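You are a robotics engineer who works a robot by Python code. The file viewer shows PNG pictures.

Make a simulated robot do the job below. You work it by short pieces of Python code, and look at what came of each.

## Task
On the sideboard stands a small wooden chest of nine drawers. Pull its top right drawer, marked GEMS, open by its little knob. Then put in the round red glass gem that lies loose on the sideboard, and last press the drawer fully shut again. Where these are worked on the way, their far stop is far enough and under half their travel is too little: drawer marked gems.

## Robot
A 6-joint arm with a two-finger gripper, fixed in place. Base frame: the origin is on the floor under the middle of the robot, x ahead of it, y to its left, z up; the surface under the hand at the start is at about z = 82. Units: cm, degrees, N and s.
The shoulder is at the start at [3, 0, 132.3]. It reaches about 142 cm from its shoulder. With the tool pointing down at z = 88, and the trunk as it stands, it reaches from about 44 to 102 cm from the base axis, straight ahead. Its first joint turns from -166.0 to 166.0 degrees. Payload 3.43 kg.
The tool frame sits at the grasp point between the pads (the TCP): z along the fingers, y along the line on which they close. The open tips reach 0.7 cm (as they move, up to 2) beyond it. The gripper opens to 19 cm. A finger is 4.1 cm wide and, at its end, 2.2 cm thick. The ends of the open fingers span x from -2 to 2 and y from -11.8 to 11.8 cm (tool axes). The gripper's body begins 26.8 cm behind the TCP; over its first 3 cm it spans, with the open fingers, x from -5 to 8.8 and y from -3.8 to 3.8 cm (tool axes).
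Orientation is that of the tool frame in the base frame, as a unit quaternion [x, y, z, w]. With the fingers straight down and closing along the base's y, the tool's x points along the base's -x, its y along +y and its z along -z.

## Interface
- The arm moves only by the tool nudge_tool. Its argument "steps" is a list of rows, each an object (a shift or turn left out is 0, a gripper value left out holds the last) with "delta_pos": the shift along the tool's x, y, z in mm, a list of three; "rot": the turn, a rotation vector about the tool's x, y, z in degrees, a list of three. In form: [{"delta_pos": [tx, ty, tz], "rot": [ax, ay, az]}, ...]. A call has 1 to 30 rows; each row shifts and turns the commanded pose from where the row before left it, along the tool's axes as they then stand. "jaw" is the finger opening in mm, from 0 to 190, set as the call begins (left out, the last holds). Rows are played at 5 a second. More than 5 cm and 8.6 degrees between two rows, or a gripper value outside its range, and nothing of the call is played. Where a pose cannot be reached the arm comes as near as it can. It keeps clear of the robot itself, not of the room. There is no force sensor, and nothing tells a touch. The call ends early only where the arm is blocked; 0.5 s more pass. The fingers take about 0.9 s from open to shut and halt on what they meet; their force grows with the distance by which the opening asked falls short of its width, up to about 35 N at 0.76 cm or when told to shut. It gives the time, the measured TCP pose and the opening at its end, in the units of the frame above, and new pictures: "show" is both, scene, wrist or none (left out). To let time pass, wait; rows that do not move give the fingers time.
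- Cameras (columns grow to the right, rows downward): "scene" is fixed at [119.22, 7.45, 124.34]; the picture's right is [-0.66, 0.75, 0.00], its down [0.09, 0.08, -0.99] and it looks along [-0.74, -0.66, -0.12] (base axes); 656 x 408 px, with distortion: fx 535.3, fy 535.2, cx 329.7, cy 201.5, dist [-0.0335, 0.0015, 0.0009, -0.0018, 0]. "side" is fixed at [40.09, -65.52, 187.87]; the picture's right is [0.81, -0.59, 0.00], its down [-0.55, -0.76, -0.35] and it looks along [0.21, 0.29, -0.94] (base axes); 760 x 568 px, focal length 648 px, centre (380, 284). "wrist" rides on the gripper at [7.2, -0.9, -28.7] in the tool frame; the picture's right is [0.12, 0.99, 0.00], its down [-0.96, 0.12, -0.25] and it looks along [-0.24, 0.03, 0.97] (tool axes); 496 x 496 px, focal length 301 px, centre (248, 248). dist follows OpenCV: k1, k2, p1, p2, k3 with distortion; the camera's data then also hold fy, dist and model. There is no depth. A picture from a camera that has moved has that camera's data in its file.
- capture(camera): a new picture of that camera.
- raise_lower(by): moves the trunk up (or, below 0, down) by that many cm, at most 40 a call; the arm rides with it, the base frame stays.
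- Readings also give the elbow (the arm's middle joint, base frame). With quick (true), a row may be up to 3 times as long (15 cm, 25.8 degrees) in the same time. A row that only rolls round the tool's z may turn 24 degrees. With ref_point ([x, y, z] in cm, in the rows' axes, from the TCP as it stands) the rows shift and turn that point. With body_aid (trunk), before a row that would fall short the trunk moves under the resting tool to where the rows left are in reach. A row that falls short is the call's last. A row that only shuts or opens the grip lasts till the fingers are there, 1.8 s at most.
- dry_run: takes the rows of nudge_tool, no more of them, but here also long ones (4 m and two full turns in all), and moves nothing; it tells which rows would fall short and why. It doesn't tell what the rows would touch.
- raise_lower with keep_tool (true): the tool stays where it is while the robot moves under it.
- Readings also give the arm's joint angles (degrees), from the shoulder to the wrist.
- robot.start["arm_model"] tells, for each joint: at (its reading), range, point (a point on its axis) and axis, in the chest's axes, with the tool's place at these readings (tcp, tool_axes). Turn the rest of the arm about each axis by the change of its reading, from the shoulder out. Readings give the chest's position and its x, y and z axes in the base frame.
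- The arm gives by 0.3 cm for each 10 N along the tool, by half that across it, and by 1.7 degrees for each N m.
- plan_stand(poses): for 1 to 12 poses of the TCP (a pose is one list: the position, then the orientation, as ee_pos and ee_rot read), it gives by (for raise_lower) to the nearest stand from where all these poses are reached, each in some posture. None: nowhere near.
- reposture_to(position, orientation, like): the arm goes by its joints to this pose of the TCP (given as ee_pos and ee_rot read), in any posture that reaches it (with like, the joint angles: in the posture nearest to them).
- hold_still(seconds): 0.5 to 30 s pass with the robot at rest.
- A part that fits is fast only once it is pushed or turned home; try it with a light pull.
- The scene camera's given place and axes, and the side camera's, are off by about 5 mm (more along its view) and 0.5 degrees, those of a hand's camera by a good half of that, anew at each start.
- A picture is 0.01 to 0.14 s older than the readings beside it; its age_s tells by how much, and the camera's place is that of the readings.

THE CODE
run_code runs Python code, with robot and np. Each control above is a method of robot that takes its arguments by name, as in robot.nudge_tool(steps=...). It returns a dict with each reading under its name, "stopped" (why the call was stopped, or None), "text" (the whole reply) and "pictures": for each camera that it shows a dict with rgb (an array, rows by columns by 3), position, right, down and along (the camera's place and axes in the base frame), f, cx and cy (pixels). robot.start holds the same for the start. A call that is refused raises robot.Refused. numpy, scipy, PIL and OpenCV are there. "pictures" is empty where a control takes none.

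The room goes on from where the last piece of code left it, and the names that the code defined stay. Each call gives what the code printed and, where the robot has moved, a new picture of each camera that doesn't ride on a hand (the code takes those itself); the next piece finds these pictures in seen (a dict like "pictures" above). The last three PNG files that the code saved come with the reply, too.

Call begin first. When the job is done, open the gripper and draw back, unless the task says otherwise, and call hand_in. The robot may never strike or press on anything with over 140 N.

Request:
begin()

```text
The code runs in /workdir/runs/start0.
time_s: 0.0
ee_pos: [73.94, -28.63, 128.8]
ee_rot: [0.0, 1.0, 0.001, 0.001]
finger_gap: 18.97
joint angles: [22.0, 31.7, 0.0, 74.8, 0.0, 73.5, -22.0]
elbow: [34.42, -12.64, 178.29]
trunk travel left (down, up): [-30.0, 14.0]
chest position: [0.05, 0.02, 132.12]
chest axes: [[1.0, 0.0002, -0.0009], [-0.0002, 1.0, 0.0], [0.0009, 0.0, 1.0]]
at 0 s; pictures: scene, side
```

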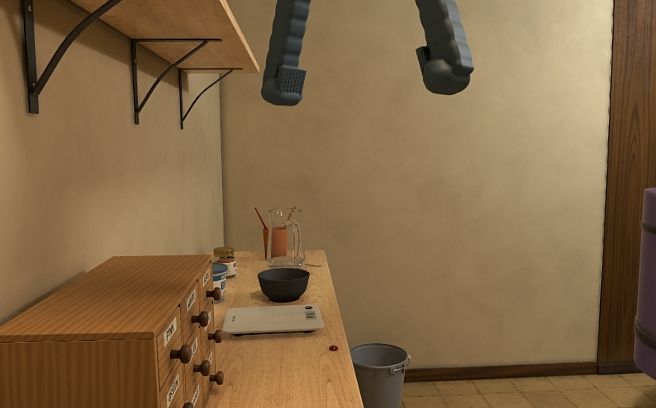

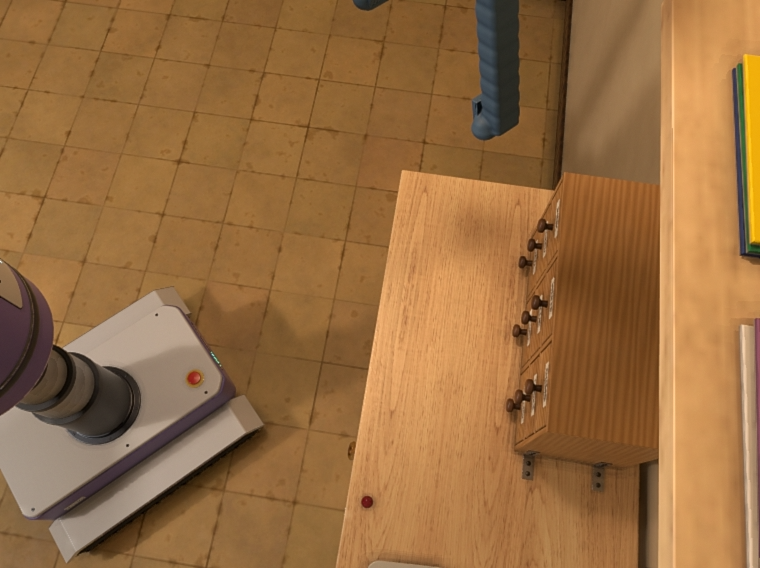

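```python
import cv2, json
from PIL import Image
print({k:v for k,v in robot.start.items() if k!='pictures'})
print(robot.start['pictures'].keys())
for k,p in robot.start['pictures'].items():
    print(k,{a:b for a,b in p.items() if a!='rgb'})
r=robot.capture(camera='wrist')
print(r['text'])
p=r['pictures']['wrist']
print({a:b for a,b in p.items() if a!='rgb'})
Image.fromarray(p['rgb']).resize((992,992),Image.LANCZOS).save('w.png')
S0=robot.start['pictures']
Image.fromarray(S0['scene']['rgb']).resize((1312,816),Image.LANCZOS).save('sc.png')
Image.fromarray(S0['side']['rgb']).resize((1520,1136),Image.LANCZOS).save('si.png')
```

```text
{'stopped': None, 'text': 'time_s: 0.0\nee_pos: [73.94, -28.63, 128.8]\nee_rot: [0.0, 1.0, 0.001, 0.001]\nfinger_gap: 18.97\njoint angles: [22.0, 31.7, 0.0, 74.8, 0.0, 73.5, -22.0]\nelbow: [34.42, -12.64, 178.29]\ntrunk travel left (down, up): [-30.0, 14.0]\nchest position: [0.05, 0.02, 132.12]\nchest axes: [[1.0, 0.0002, -0.0009], [-0.0002, 1.0, 0.0], [0.0009, 0.0, 1.0]]', 'time_s': 0.0, 'ee_pos': [73.94, -28.63, 128.8], 'ee_rot': [0.0, 1.0, 0.001, 0.001], 'finger_gap': 18.97, 'joint angles': [22.0, 31.7, 0.0, 74.8, 0.0, 73.5, -22.0], 'elbow': [34.42, -12.64, 178.29], 'trunk travel left (down, up)': [-30.0, 14.0], 'chest position': [0.05, 0.02, 132.12], 'chest axes': [[1.0, 0.0002, -0.0009], [-0.0002, 1.0, 0.0], [0.0009, 0.0, 1.0]], 'arm_model': {'at': [21.99, 31.74, 0.0, 74.8, 0.0, 73.46, -22.01], 'range': [[-164.0, 164.0], [-84.0, 118.0], [0.0, 0.0], [2.0, 147.0], [-164.0, 164.0], [-115.0, 115.0], [-172.0, 172.0]], 'point': [[2.9, 0.0, -17.65], [2.88, 0.0, 0.15], [11.21, -3.36, 14.7], [34.2, -12.65, 46.29], [47.62, -18.07, 46.7], [73.62, -28.57, 38.4], [73.62, -28.57, 31.4]], 'axis': [[0.0009, 0.0, -1.0], [0.3744, 0.9273, 0.0003], [0.0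, 0.0, 0.0], [0.3744, 0.9273, 0.0003], [0.8892, -0.3589, -0.2839], [0.3744, 0.9273, 0.0002], [0.0009, -0.0001, -1.0]], 'slides': [False, False, False, False, False, False, False], 'tcp': [73.65, -28.57, -3.1], 'tool_axes': [[-1.0, -0.0004, -0.0009], [-0.0004, 1.0, -0.0001], [0.0009, -0.0001, -1.0]]}}
dict_keys(['scene', 'wrist', 'side'])
scene {'position': array([119.22,   7.45, 124.34]), 'right': array([-0.6623,  0.7492,  0.    ]), 'down': array([ 0.0912,  0.0806, -0.9926]), 'along': array([-0.7436, -0.6574, -0.1217]), 'f': 535.3, 'cx': 329.7, 'cy': 201.5, 'fy': 535.2, 'dist': array([-0.0335,  0.0015,  0.0009, -0.0018,  0.    ]), 'model': 'radial', 'age_s': 0.067}
wrist {'position': array([ 66.65, -29.43, 157.4 ]), 'right': array([-0.1215,  0.9926,  0.001 ]), 'down': array([0.9619, 0.1175, 0.2469]), 'along': array([ 0.245 ,  0.0309, -0.969 ]), 'f': 300.6, 'cx': 248.0, 'cy': 248.0, 'age_s': 0.034}
side {'position': array([ 40.09, -65.52, 187.87]), 'right': array([ 0.8096, -0.587 ,  0.    ]), 'down': array([-0.5491, -0.7573, -0.3535]), 'along': array([ 0.2075,  0.2862, -0.9354]), 'f': 647.8, 'cx': 380.0, 'cy': 284.0, 'age_s': 0.081}
taken
{'position': array([ 66.65, -29.43, 157.4 ]), 'right': array([-0.1215,  0.9926,  0.001 ]), 'down': array([0.9619, 0.1175, 0.2469]), 'along': array([ 0.245 ,  0.0309, -0.969 ]), 'f': 300.6, 'cx': 248.0, 'cy': 248.0, 'age_s': 0.034}
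at 0 s; pictures: w.png, sc.png, si.png
```

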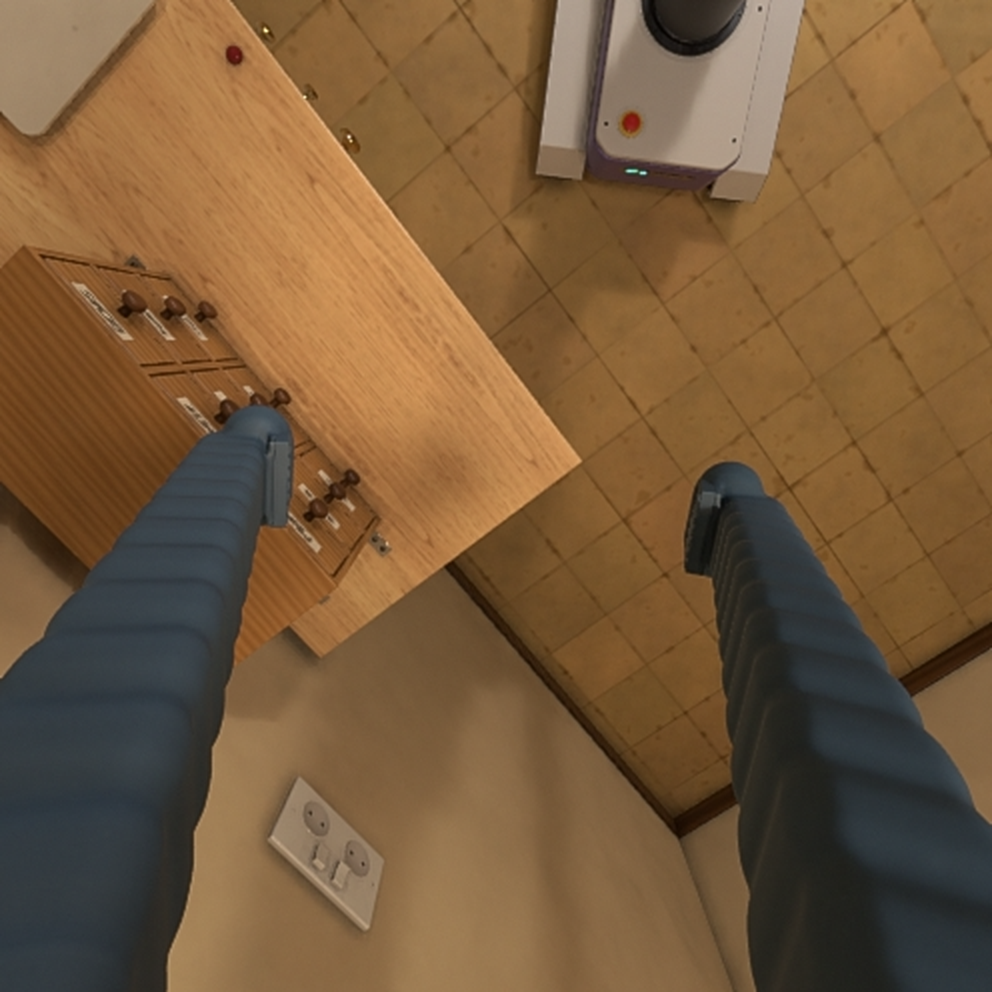

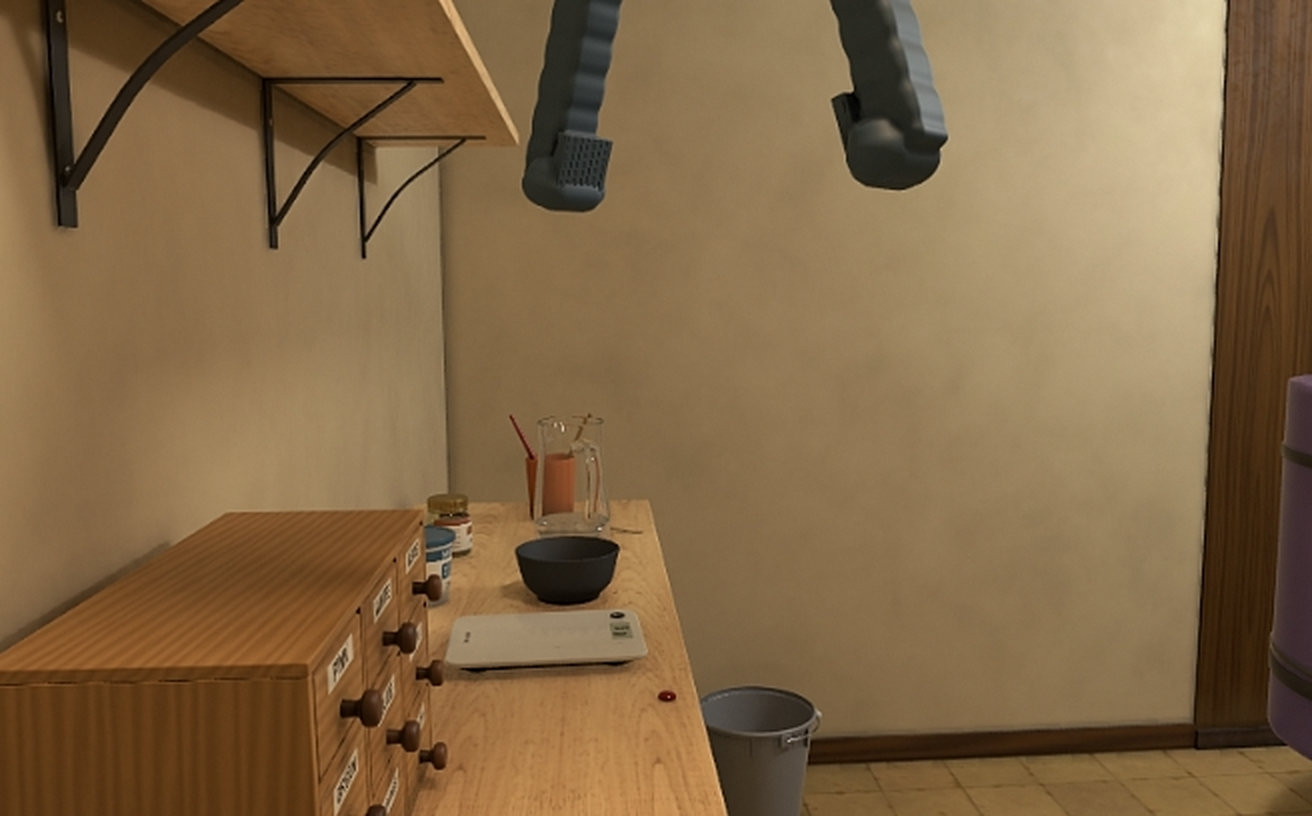

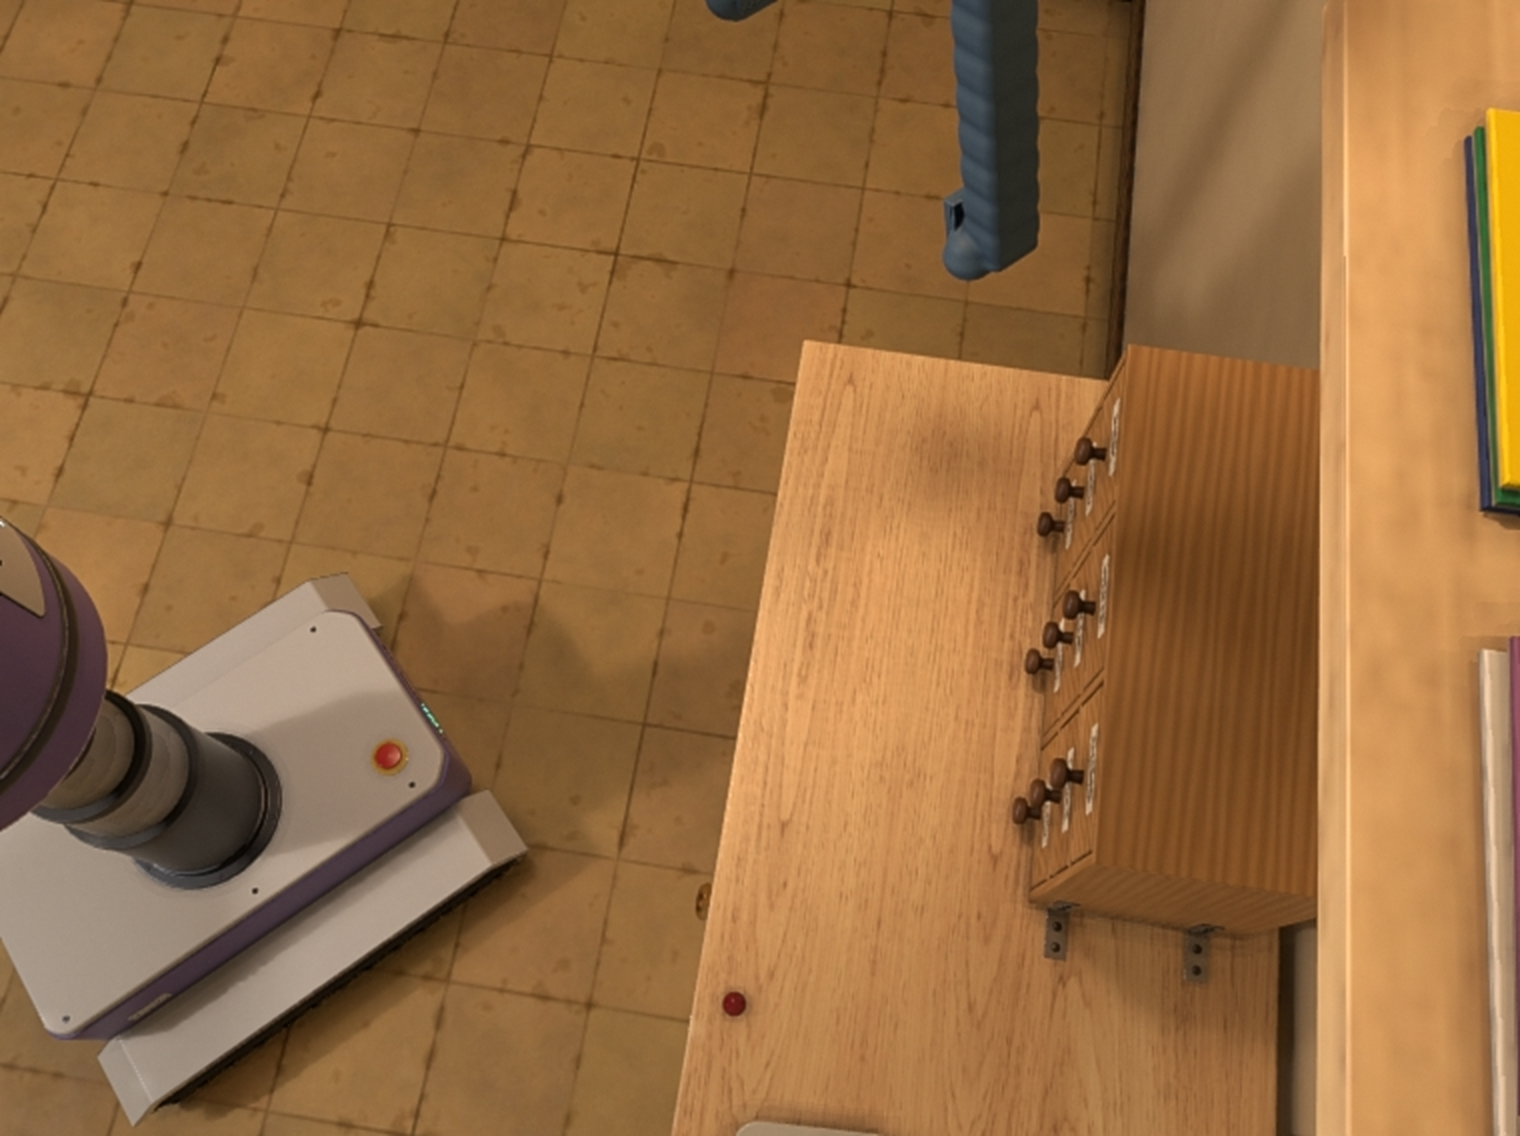

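```python
from scipy.spatial.transform import Rotation as Rot
def ray(p,uv):
    u,v=uv
    if 'dist' in p and p.get('dist') is not None:
        K=np.array([[p['f'],0,p['cx']],[0,p.get('fy',p['f']),p['cy']],[0,0,1]])
        x,y=cv2.undistortPoints(np.array([[[u,v]]],float),K,np.array(p['dist']))[0,0]
    else:
        x,y=(u-p['cx'])/p['f'],(v-p['cy'])/p['f']
    d=np.array(p['along'])+x*np.array(p['right'])+y*np.array(p['down'])
    return np.array(p['position']),d/np.linalg.norm(d)
def proj(p,P):
    P=np.asarray(P,float)-p['position']
    x,y,z=P@p['right'],P@p['down'],P@p['along']
    x,y=x/z,y/z
    if 'dist' in p and p.get('dist') is not None:
        k1,k2,p1,p2,k3=p['dist'];r2=x*x+y*y
        s=1+k1*r2+k2*r2*r2+k3*r2**3
        x,y=x*s+2*p1*x*y+p2*(r2+2*x*x), y*s+p1*(r2+2*y*y)+2*p2*x*y
    return np.array([p['cx']+p['f']*x,p['cy']+p.get('fy',p['f'])*y])
def tri(obs):
    A=np.zeros((3,3));b=np.zeros(3)
    for p,uv in obs:
        o,d=ray(p,uv);M=np.eye(3)-np.outer(d,d);A+=M;b+=M@o
    P=np.linalg.solve(A,b)
    return P,[np.round(proj(p,P)-uv,1) for p,uv in obs]
def onz(p,uv,z):
    o,d=ray(p,uv);return o+d*(z-o[2])/d[2]
np.set_printoptions(precision=2,suppress=True,linewidth=160)
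sc,si,w0=S0['scene'],S0['side'],p
pts={'gem':[(sc,(333.7,348)),(si,(367,502)),(w0,(117,27.5))],
'kTR':[(sc,(216.5,294)),(si,(530,386.5)),(w0,(66.5,151.5))],
'kTM':[(sc,(203.5,319)),(si,(536.5,302))],
'kTL':[(sc,(185,354)),(si,(542.5,225.5)),(w0,(158,255))],
'kMR':[(sc,(218,336.5)),(si,(519.5,396.5)),(w0,(87,153))],
'kBR':[(sc,(219.5,378)),(si,(510,405.5)),(w0,(103,156))],
'cTR':[(sc,(211,255)),(si,(548,432)),(w0,(13,123))],
'cTL':[(sc,(153.5,333)),(si,(564.5,172.5)),(w0,(167,293))],
'tabcorner':[(si,(402.5,170.5)),(w0,(290,230.5))],
}
PP={}
for k,o in pts.items():
    PP[k],e=tri(o);print(k,PP[k],e)
print(onz(si,(337,567),82),onz(si,(402.5,170.5),82),onz(si,(515,451),82))
```

```text
gem [ 40.34 -61.26  81.66] [array([-0.3, -1.3]), array([-1.8,  2. ]), array([1.3, 2.9])]
kTR [ 67.51 -63.    98.78] [array([ 0.4, -1.4]), array([-0.4,  2.4]), array([1.7, 2.1])]
kTM [ 76.63 -53.89  98.8 ] [array([-0.1,  0. ]), array([-0.1, -0. ])]
kTL [ 85.27 -45.28  98.89] [array([ 0.5, -0.8]), array([0.1, 1.4]), array([0.7, 0.9])]
kMR [ 67.45 -62.99  91.48] [array([ 0.4, -1.4]), array([-0.8,  2.4]), array([1.3, 2.3])]
kBR [ 67.52 -62.99  84.2 ] [array([-0.2, -1.2]), array([-0.2,  1.8]), array([1.4, 1.2])]
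cTR [ 64.02 -68.92 103.79] [array([ 0.8, -1. ]), array([-0.5,  2.2]), array([1.3, 2.5])]
cTL [ 91.06 -41.84 103.95] [array([ 1.5, -0.6]), array([0.5, 1.6]), array([0.7, 1.2])]
tabcorner [ 80.04 -17.12  82.11] [array([-1.4,  0. ]), array([-0.7,  0.8])]
[ 31.72 -66.07  82.  ] [ 80.31 -17.22  82.  ] [ 64.29 -68.75  82.  ]
at 0 s; pictures: none, as the robot has not moved
```

```python
A=np.array([1,-1,0])/np.sqrt(2); U=np.array([1,1,0])/np.sqrt(2); Z=np.array([0,0,1.])
def auz(P): return np.array([P@A,P@U,P[2]])
def W(a,u,z): return a*A+u*U+z*Z
for k in PP: print(k,auz(PP[k]))
# shelf edge
def plane(p,uv1,uv2):
    o,d1=ray(p,uv1);_,d2=ray(p,uv2);n=np.cross(d1,d2);n/=np.linalg.norm(n);return n,n@o
n1,c1=plane(sc,(259,72),(226,0));n2,c2=plane(si,(661,10),(658,560))
for u in (-30,0,30):
    P=np.linalg.solve(np.array([n1,n2,U]),[c1,c2,u]);print('shelf',auz(P))
for uv in [(337,567),(402.5,170.5),(515,451),(375,562),(440,567)]: print(uv,auz(onz(si,uv,82)))
print(auz(np.array(robot.start['ee_pos'])),auz(sc['position']),auz(si['position']))
def crop(p,c,r,s,name):
    im=p['rgb'];x,y=int(round(c[0])),int(round(c[1]))
    I=Image.fromarray(im).crop((x-r,y-r,x+r,y+r)).resize((2*r*s,2*r*s),Image.BICUBIC)
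    if name: I.save(name)
    return I
crop(sc,(334,348),20,16,'a.png');crop(sc,(200,330),50,8,'b.png');crop(si,(530,390),40,10,'c.png')
```

```text
gem [ 71.84 -14.79  81.66]
kTR [92.29  3.19 98.78]
kTM [92.29 16.08 98.8 ]
kTL [92.31 28.28 98.89]
kMR [92.24  3.15 91.48]
kBR [92.28  3.2  84.2 ]
cTR [ 94.    -3.47 103.79]
cTL [ 93.98  34.81 103.95]
tabcorner [68.71 44.49 82.11]
shelf [ 90.98 -30.   146.85]
shelf [ 90.73  -0.   147.32]
shelf [ 90.49  30.   147.8 ]
(337, 567) [ 69.15 -24.29  82.  ]
(402.5, 170.5) [68.96 44.61 82.  ]
(515, 451) [94.08 -3.16 82.  ]
(375, 562) [ 74.67 -22.71  82.  ]
(440, 567) [ 84.4  -21.86  82.  ]
[ 72.53  32.04 128.8 ] [ 79.03  89.57 124.34] [ 74.68 -17.98 187.87]
at 0 s; pictures: a.png, b.png, c.png
```

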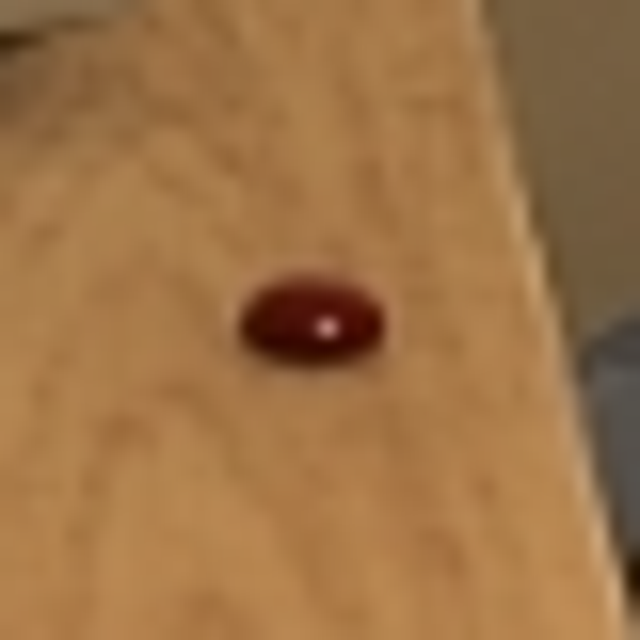

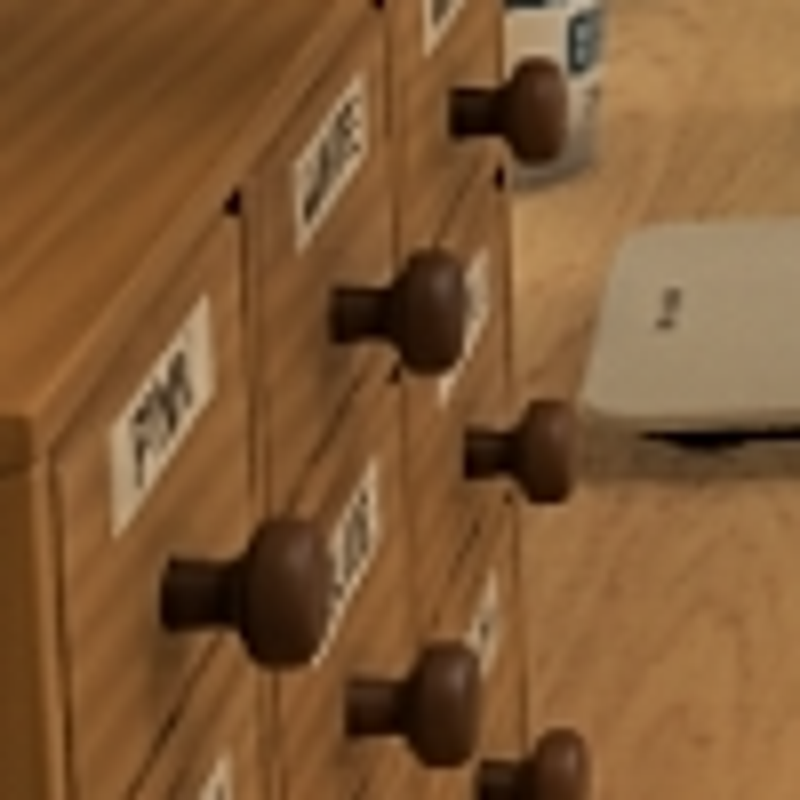

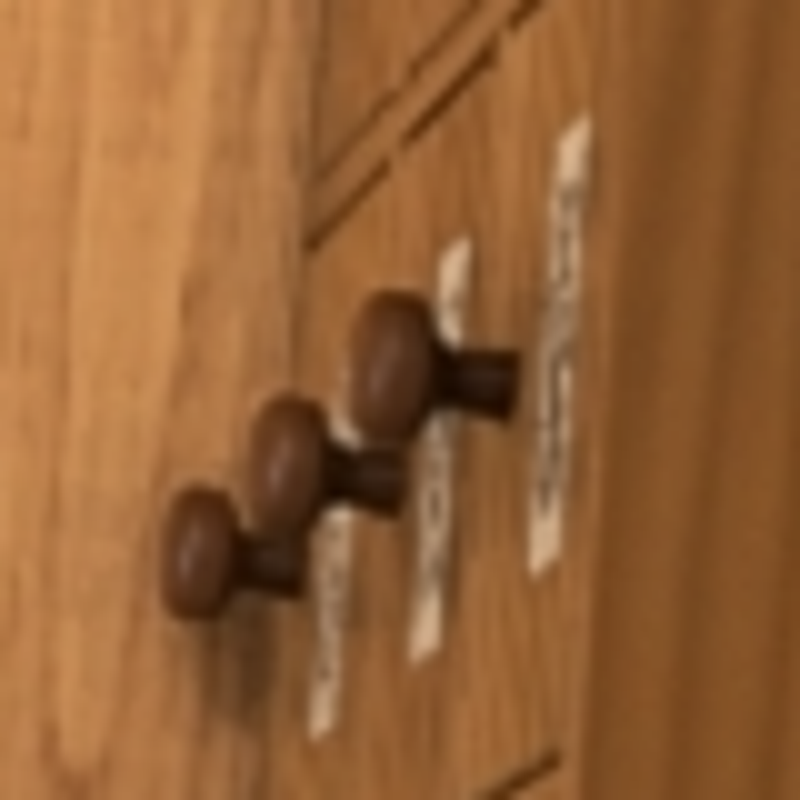

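```python
last=robot.start
def pose(r=None):
    r=r or last
    return np.array(r['ee_pos'],float),Rot.from_quat(r['ee_rot'])
cmdP,cmdR=pose()
def mkR(zd,yd):
    zd=np.array(zd,float);zd/=np.linalg.norm(zd);yd=np.array(yd,float);yd=yd-zd*(yd@zd);yd/=np.linalg.norm(yd)
    return Rot.from_matrix(np.column_stack([np.cross(yd,zd),yd,zd]))
def rows(P0,R0,P1,R1,step=2.5,astep=6,nmin=1):
    dr=(R0.inv()*R1).as_rotvec();ang=np.degrees(np.linalg.norm(dr))
    n=max(nmin,int(np.ceil(np.linalg.norm(P1-P0)/step)),int(np.ceil(ang/astep)))
    out=[];Rc=R0
    for i in range(n):
        dp=Rc.inv().apply((P1-P0)/n)*10
        out.append({'delta_pos':[float(x) for x in dp],'rot':[float(x) for x in np.degrees(dr/n)]})
        Rc=Rc*Rot.from_rotvec(dr/n)
    return out
def rep(r):
    P,R=pose(r);M=R.as_matrix()
    print('t',r['time_s'],'auz',auz(P),'cmd',auz(cmdP),'rot err',np.degrees((cmdR.inv()*R).as_rotvec()),'gap',r['finger_gap'],'stop',r['stopped'],'J',r['joint angles'],'chest z',r['chest position'][2])
def move(P=None,R=None,jaw=None,step=2.5,astep=6,show='none',nmin=1,**kw):
    global last,cmdP,cmdR
    P=cmdP if P is None else np.array(P,float);R=cmdR if R is None else R
    rs=rows(cmdP,cmdR,P,R,step,astep,nmin)
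    for i in range(0,len(rs),30):
        a=dict(steps=rs[i:i+30],show=show,**kw)
        if jaw is not None:a['jaw']=jaw
        last=robot.nudge_tool(**a)
        if last['stopped']:
            print('STOPPED',last['text']);cmdP,cmdR=pose();return last
    cmdP,cmdR=P,R
    rep(last);return last
def jaw(j,n=6,show='none'):
    global last
    last=robot.nudge_tool(steps=[{'delta_pos':[0,0,0],'rot':[0,0,0]}]*n,jaw=j,show=show);rep(last);return last
def cap(c): return robot.capture(camera=c)['pictures'][c]
def dry(P,R,P0=None,R0=None):
    P0=cmdP if P0 is None else P0;R0=cmdR if R0 is None else R0
    n=max(np.linalg.norm(P-P0)/25,1)
    rs=rows(P0,R0,P,R,max(np.linalg.norm(P-P0)/25,2),max(np.degrees((R0.inv()*R).magnitude())/25,4))
    print(robot.dry_run(steps=rs)['text'])
Rd=mkR(-Z,-A)
dry(W(72,52,122),Rd)
move(W(72,52,122),Rd,jaw=50)
G={}
ims=[]
for j in (50,22,0):
    jaw(j);G[j]=(last,cap('scene'),cap('wrist'),cap('side'))
    c=proj(G[j][1],pose()[0]);print(c)
    ims.append(crop(G[j][1],c+[0,-30],80,4,None))
def hcat(ims,name):
    Wd=sum(i.width for i in ims);H=max(i.height for i in ims);o=Image.new('RGB',(Wd,H));x=0
    for i in ims:o.paste(i,(x,0));x+=i.width
    o.save(name)
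hcat(ims,'a.png')
hcat([crop(G[j][2],(248,248),80,4,None) for j in G],'b.png')
```

```text
every row is in reach
t 3.0 auz [ 71.78  51.95 122.14] cmd [ 72.  52. 122.] rot err [-0.19  0.17 -0.18] gap 5.02 stop None J [9.5, 44.0, 0.0, 60.5, 0.0, 75.6, -54.6] chest z 132.12
t 4.2 auz [ 71.79  51.97 122.12] cmd [ 72.  52. 122.] rot err [-0.3   0.12 -0.18] gap 5.02 stop None J [9.5, 44.0, 0.0, 60.4, 0.0, 75.7, -54.6] chest z 132.12
[399.03 167.46]
t 5.8 auz [ 71.78  51.97 122.13] cmd [ 72.  52. 122.] rot err [-0.3   0.12 -0.18] gap 2.2 stop None J [9.5, 44.1, 0.0, 60.3, 0.0, 75.8, -54.6] chest z 132.12
[399.11 167.31]
t 7.4 auz [ 71.76  51.94 122.14] cmd [ 72.  52. 122.] rot err [-0.19  0.17 -0.18] gap 0.03 stop None J [9.5, 44.1, 0.0, 60.3, 0.0, 75.9, -54.6] chest z 132.12
[399.35 167.15]
at 7 s; pictures: scene, side, a.png, b.png
```

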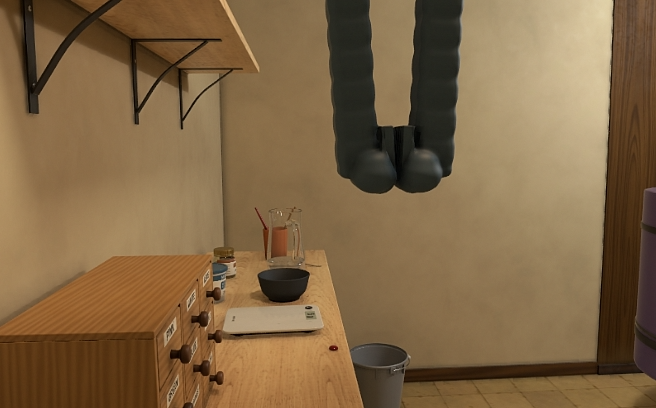

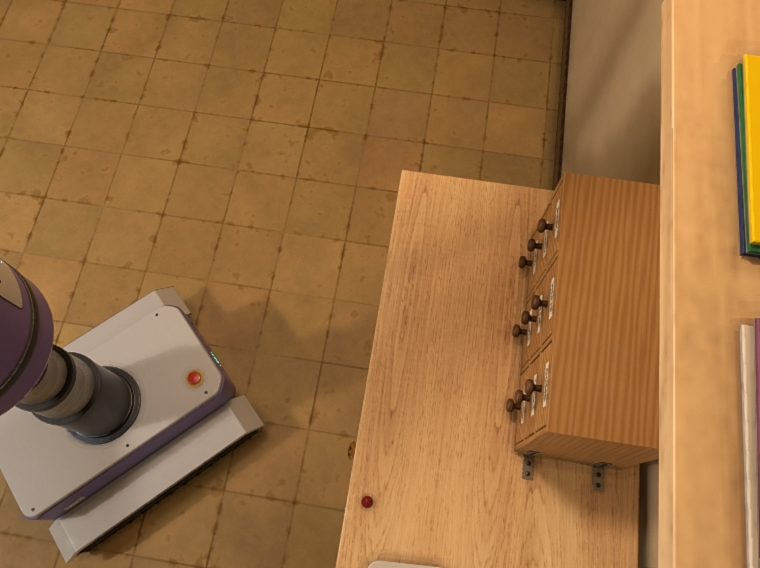

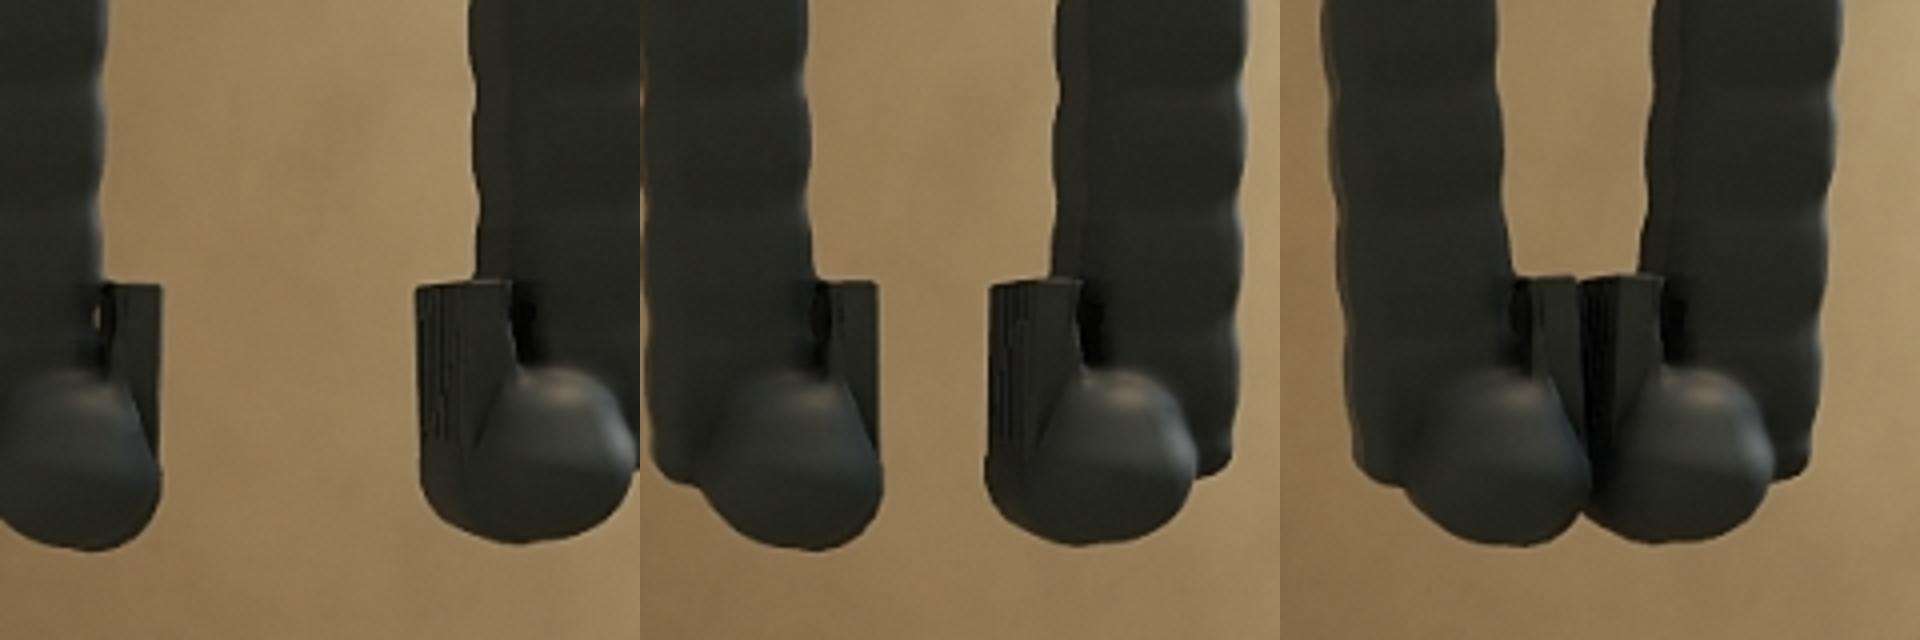

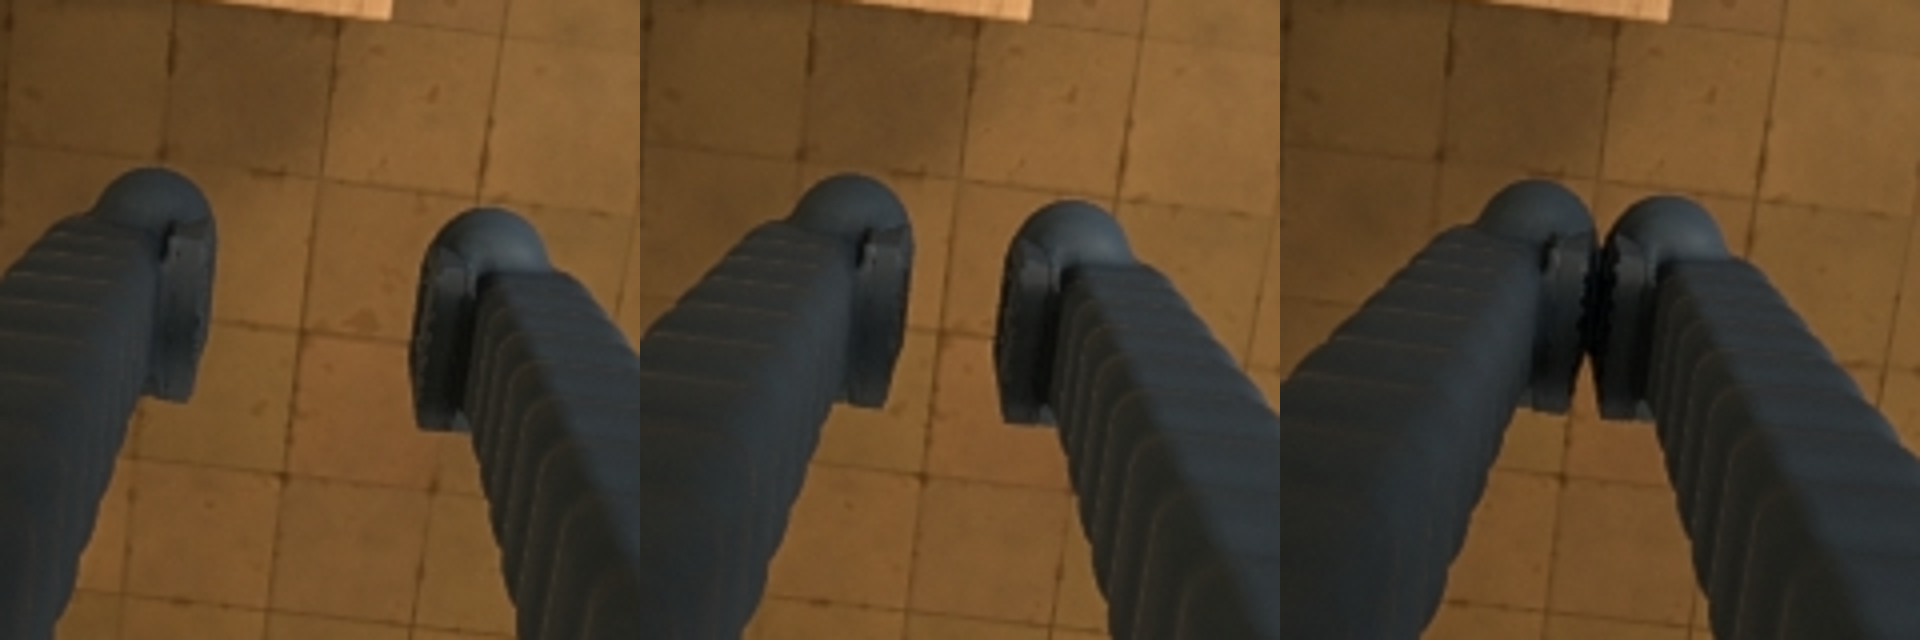

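```python
ims=[]
for ang,j in ((-35,70),(-65,110)):
    R=Rot.from_rotvec(np.radians(ang)*Z)*Rd
    move(W(72,52,122),R,jaw=j);jaw(j,2)
    s=cap('scene');c=proj(s,pose()[0]);I=crop(s,c+[0,-10],90,5,None)
    ims.append(Image.fromarray((255*(np.array(I)/255.)**0.6).astype(np.uint8)))
hcat(ims,'a.png')
```

```text
t 9.0 auz [ 71.76  51.95 122.19] cmd [ 72.  52. 122.] rot err [0.2  0.36 0.24] gap 7.01 stop None J [9.4, 44.1, 0.0, 60.1, -0.3, 76.1, -19.1] chest z 132.12
t 9.5 auz [ 71.76  51.97 122.19] cmd [ 72.  52. 122.] rot err [0.2  0.36 0.13] gap 7.01 stop None J [9.4, 44.1, 0.0, 60.1, -0.3, 76.1, -19.2] chest z 132.12
t 11.2 auz [ 71.8   51.94 122.1 ] cmd [ 72.  52. 122.] rot err [0.25 0.07 0.15] gap 10.99 stop None J [9.4, 43.9, 0.0, 60.6, -0.3, 75.5, 10.8] chest z 132.12
t 11.6 auz [ 71.77  51.97 122.1 ] cmd [ 72.  52. 122.] rot err [0.36 0.05 0.04] gap 10.99 stop None J [9.4, 43.9, 0.0, 60.6, -0.2, 75.5, 10.7] chest z 132.12
at 12 s; pictures: scene, side, a.png
```

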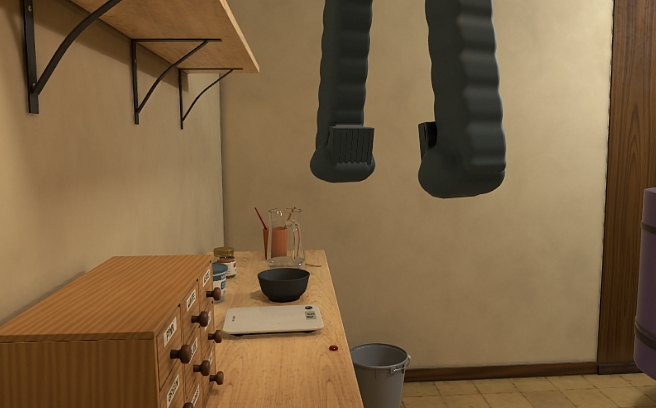

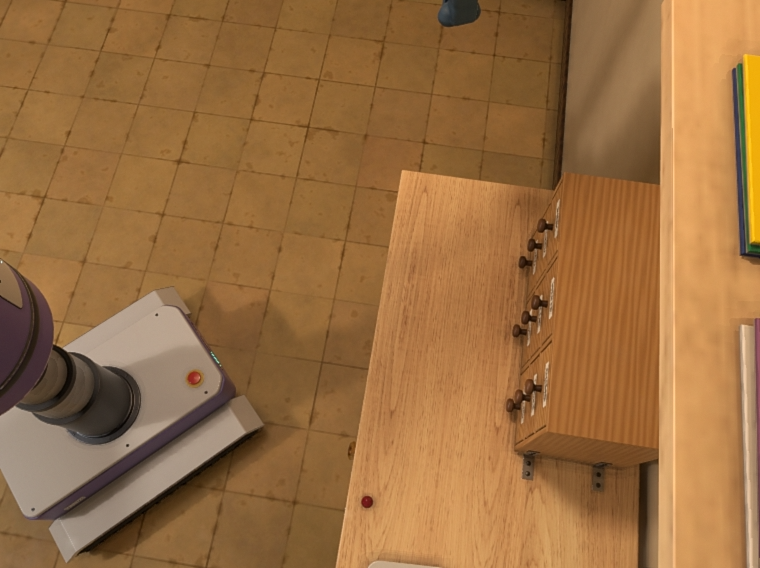

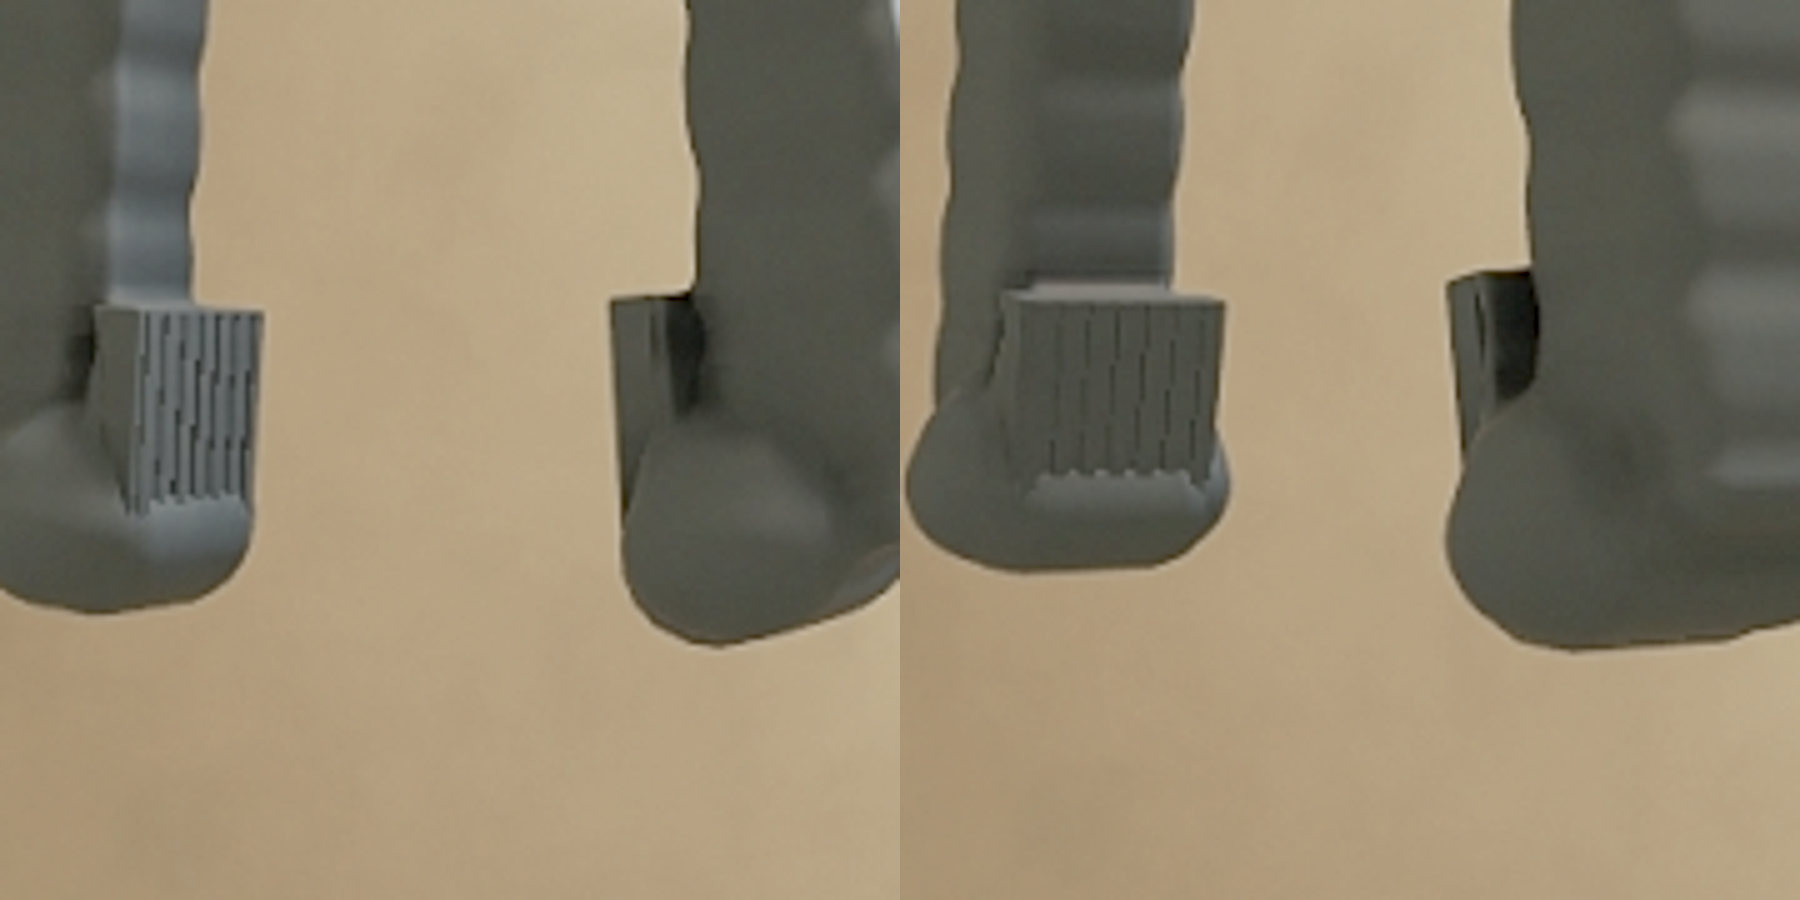

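```python
def Rt(t,yd=U): 
    t=np.radians(t);return mkR(A*np.cos(t)-Z*np.sin(t),yd)
for t in (0,10,20,30):
    ps=[list(W(a,3.2,98.8))+list(Rt(t).as_quat()) for a in (92.3,85,78,72)]
    ps=[[float(x) for x in q] for q in ps]
    print(t,robot.plan_stand(poses=ps)['text'])
ps=[list(W(71.8,-14.8,83.5))+list(Rt(90).as_quat()),list(W(87,3,99))+list(Rt(70).as_quat())]
print(robot.plan_stand(poses=[[float(x) for x in q] for q in ps])['text'])
dry(W(70,3.2,120),Rt(90))
move(W(70,30,122),Rt(90),jaw=50)
move(W(70,3.2,120),Rt(80))
V=[]
V.append(cap('wrist'))
Image.fromarray(V[-1]['rgb']).resize((992,992),Image.LANCZOS).save('w.png')
dry(W(80,3.2,99),Rt(10))
```

```text
0 by: None
10 by: None
20 by: 10.0
30 by: 10.0
by: 0.0
every row is in reach
t 13.9 auz [ 69.72  29.8  122.11] cmd [ 70.  30. 122.] rot err [-0.21  0.09 -0.08] gap 5.04 stop None J [22.9, 30.3, 0.0, 86.5, 0.2, 63.2, 21.9] chest z 132.12
t 16.7 auz [ 69.92   2.98 120.17] cmd [ 70.    3.2 120. ] rot err [-0.14  0.11 -0.25] gap 5.04 stop None J [44.4, 20.1, 0.0, 108.0, 0.1, 41.8, 0.4] chest z 132.12
would fall short: row 6, 14, 15 (row 6: the arm can't take that pose from this posture; short by 1.0 cm and 3.0 degrees; another posture of the arm reaches the last pose; with body_aid the robot looks for a place from which the rows are in reach)
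at 17 s; pictures: scene, side, w.png
```

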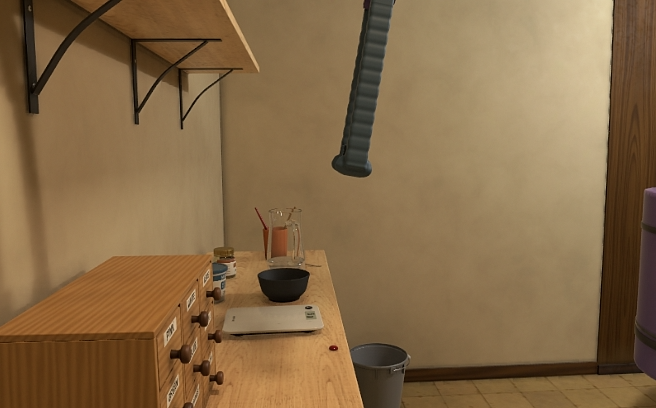

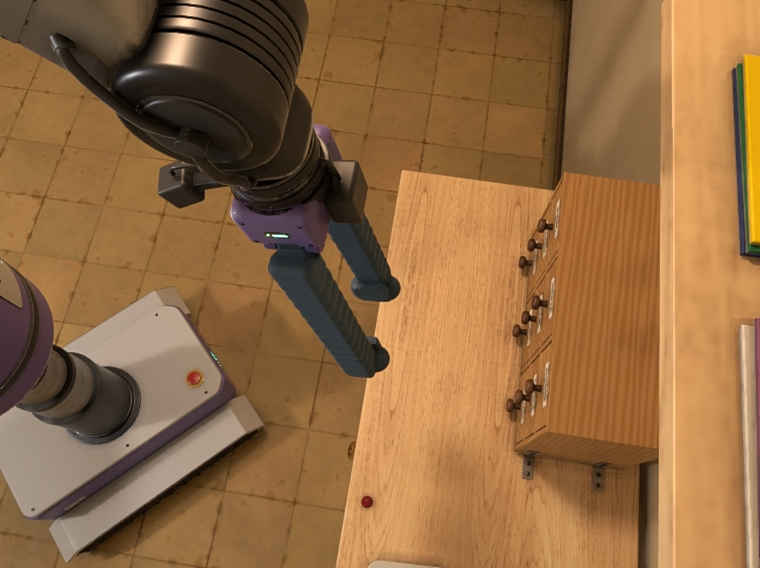

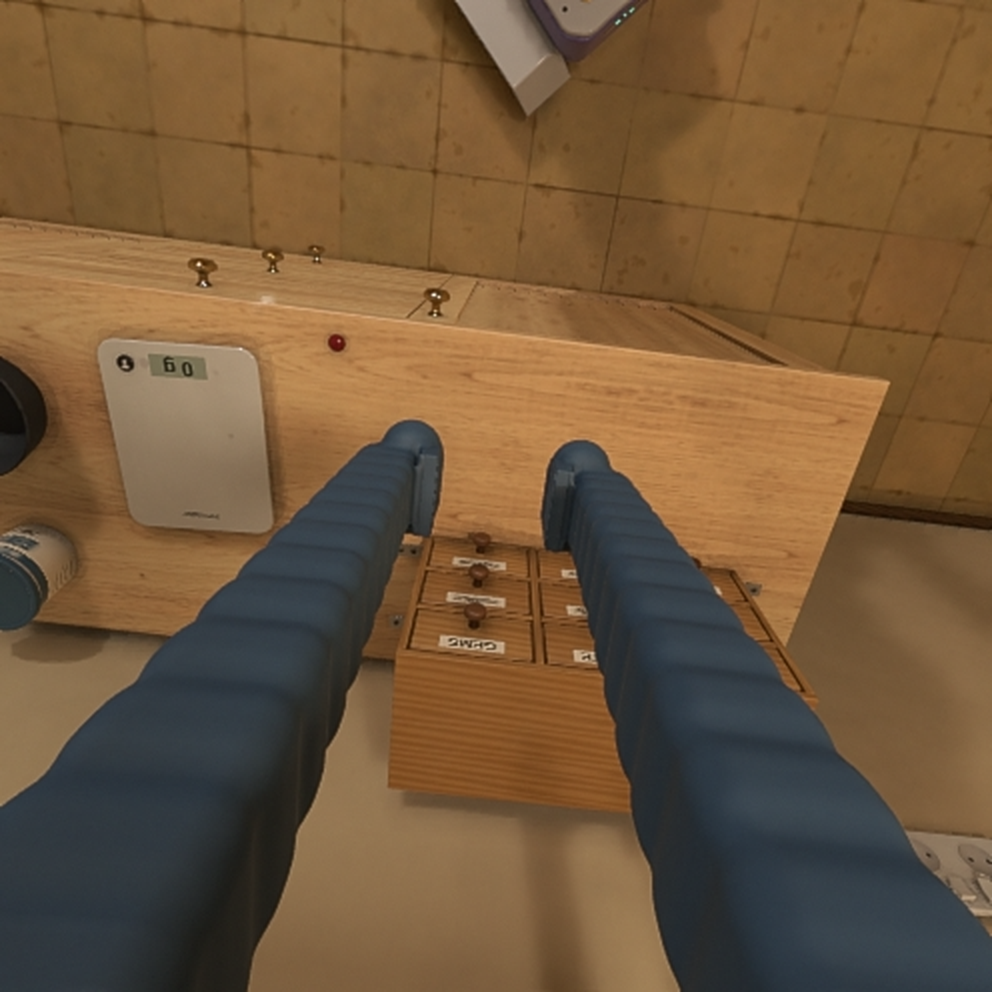

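```python
w1=V[0]
print(auz(onz(w1,(389/2,786/2),103.9)),auz(onz(w1,(397/2,657/2),103.9)))
print('gem',tri([(sc,(333.5,348.2)),(si,(367,502)),(w1,(336.5/2,343/2))]))
AM=robot.start['arm_model']
def fk(q,cz):
    T=np.eye(4)
    for i in range(7):
        ax=np.array(AM['axis'][i])
        if np.linalg.norm(ax)<.5: continue
        R=Rot.from_rotvec(ax/np.linalg.norm(ax)*np.radians(q[i]-AM['at'][i])).as_matrix();pt=np.array(AM['point'][i])
        Ti=np.eye(4);Ti[:3,:3]=R;Ti[:3,3]=pt-R@pt;T=T@Ti
    return T[:3,:3]@AM['tcp']+T[:3,3]+[0,0,cz],Rot.from_matrix(T[:3,:3]@np.array(AM['tool_axes']).T)
from scipy.optimize import least_squares
def ik(P,R,cz,q0):
    def f(q):
        p,r=fk(q,cz);return np.r_[p-P,30*(r.inv()*R).as_rotvec(),q[2]]
    s=least_squares(f,q0);return s.x,s.cost
for cz in (132,146):
  for t in (10,20,30,40):
    print(cz,t,[ik(W(a,3.2,98.8),Rt(t),cz,[45,40,0,130,0,-60,0])[0][[1,3,4,5]].round(0) for a in (92.3,85,78,73)])
```

```text
[110.83  -3.3  103.9 ] [ 94.32  -3.39 103.9 ]
gem (array([ 40.39, -61.2 ,  81.41]), [array([-0.1, -0.1]), array([-1.7,  1.6]), array([1.3, 1.2])])
132 10 [array([ 68., 125.,   1., -93.]), array([  70.,  133.,    2., -104.]), array([  74.,  141.,    2., -115.]), array([  77.,  146.,    3., -124.])]
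132 20 [array([ 61., 126.,   1., -77.]), array([ 61., 136.,   1., -87.]), array([ 64., 144.,   2., -98.]), array([  67.,  150.,    2., -107.])]
132 30 [array([ 54., 125.,   1., -58.]), array([ 53., 135.,   1., -68.]), array([ 54., 144.,   1., -78.]), array([ 56., 150.,   2., -86.])]
132 40 [array([ 48., 120.,   1., -39.]), array([ 46., 131.,   1., -47.]), array([ 46., 140.,   1., -56.]), array([ 46., 147.,   1., -63.])]
146 10 [array([ 83., 113.,   1., -96.]), array([  85.,  121.,    2., -106.]), array([  88.,  128.,    2., -117.]), array([  92.,  133.,    3., -124.])]
146 20 [array([ 76., 117.,   1., -83.]), array([ 77., 126.,   1., -93.]), array([  80.,  133.,    2., -103.]), array([  83.,  138.,    2., -112.])]
146 30 [array([ 69., 118.,   1., -66.]), array([ 69., 127.,   1., -76.]), array([ 72., 135.,   1., -87.]), array([ 74., 141.,   2., -95.])]
146 40 [array([ 63., 116.,   1., -48.]), array([ 62., 126.,   1., -58.]), array([ 63., 134.,   1., -68.]), array([ 65., 140.,   1., -75.])]
at 17 s; pictures: none, as the robot has not moved
```

```python
last=robot.raise_lower(by=12,keep_tool=True);rep(last)
Rk=Rt(25)
P1=W(80,3.2,108)
q,c=ik(P1,Rk,last['chest position'][2],[45,60,0,130,0,-70,0]);print(q,c)
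q0=np.array(last['joint angles'])
for s in np.linspace(0,1,6): print(auz(fk(q0+(q-q0)*s,last['chest position'][2])[0]))
dry(P1,Rk)
```

```text
t 19.2 auz [ 69.76   3.03 120.2 ] cmd [ 70.    3.2 120. ] rot err [-0.02  0.08 -0.05] gap 5.04 stop None J [44.3, 27.9, 0.0, 114.6, -0.2, 27.5, 0.7] chest z 144.1
[ 43.38  62.     0.   140.21   1.5  -87.16   0.58] 2.729548973438176e-25
[ 69.65   2.82 120.32]
[ 75.69   3.21 112.99]
[ 79.7    3.41 108.04]
[ 81.68   3.43 105.59]
[ 81.74   3.32 105.62]
[ 80.    3.2 108. ]
every row is in reach
at 19 s; pictures: scene, side
```

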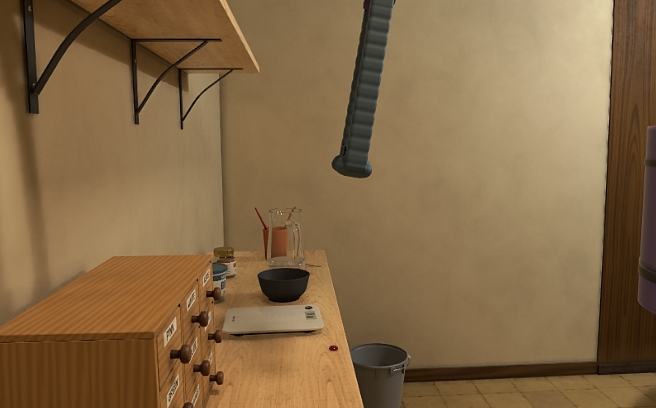

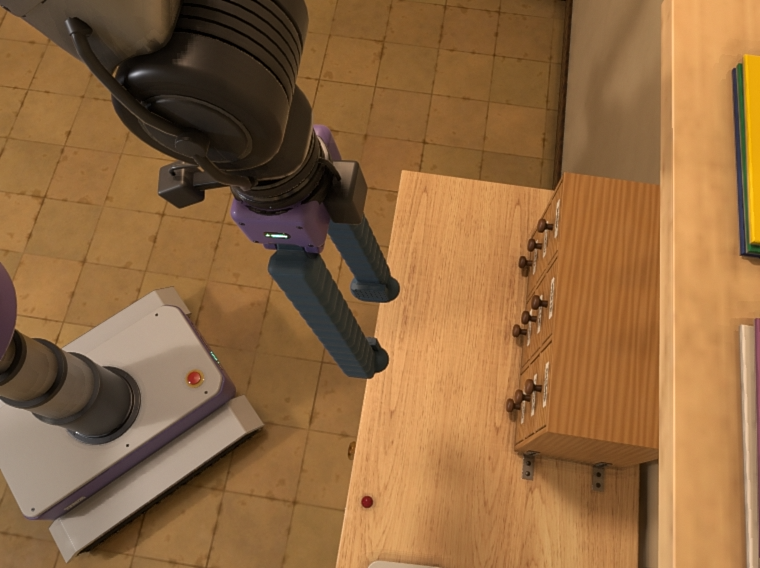

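```python
def repost(P,R,like):
    global last,cmdP,cmdR
    last=robot.reposture_to(position=[float(x) for x in P],orientation=[float(x) for x in R.as_quat()],like=[float(x) for x in like])
    cmdP,cmdR=(np.array(P,float),R) if not last['stopped'] else pose()
    rep(last)
repost(P1,Rk,q)
V.append(cap('wrist'))
move(W(85,3.2,101.5),Rk,step=1.5)
V.append(cap('wrist'))
hcat([Image.fromarray(v['rgb']).resize((992,992),Image.LANCZOS) for v in V[-2:]],'w.png')
for v in V[-2:]: print(proj(v,PP['kTR']),proj(v,pose()[0]))
```

```text
t 24.2 auz [ 80.06   3.25 108.04] cmd [ 80.    3.2 108. ] rot err [-0.11  0.09  0.11] gap 5.04 stop None J [43.8, 61.9, 0.0, 140.5, 0.9, -87.4, 0.6] chest z 144.1
t 25.9 auz [ 84.95   3.17 101.53] cmd [ 85.    3.2 101.5] rot err [-0.15  0.    0.14] gap 5.04 stop None J [43.9, 68.1, 0.0, 130.4, 0.8, -83.7, 0.5] chest z 144.1
[250.1  200.63] [251.2  201.68]
[247.45 237.37] [248.02 248.35]
at 26 s; pictures: scene, side, w.png
```

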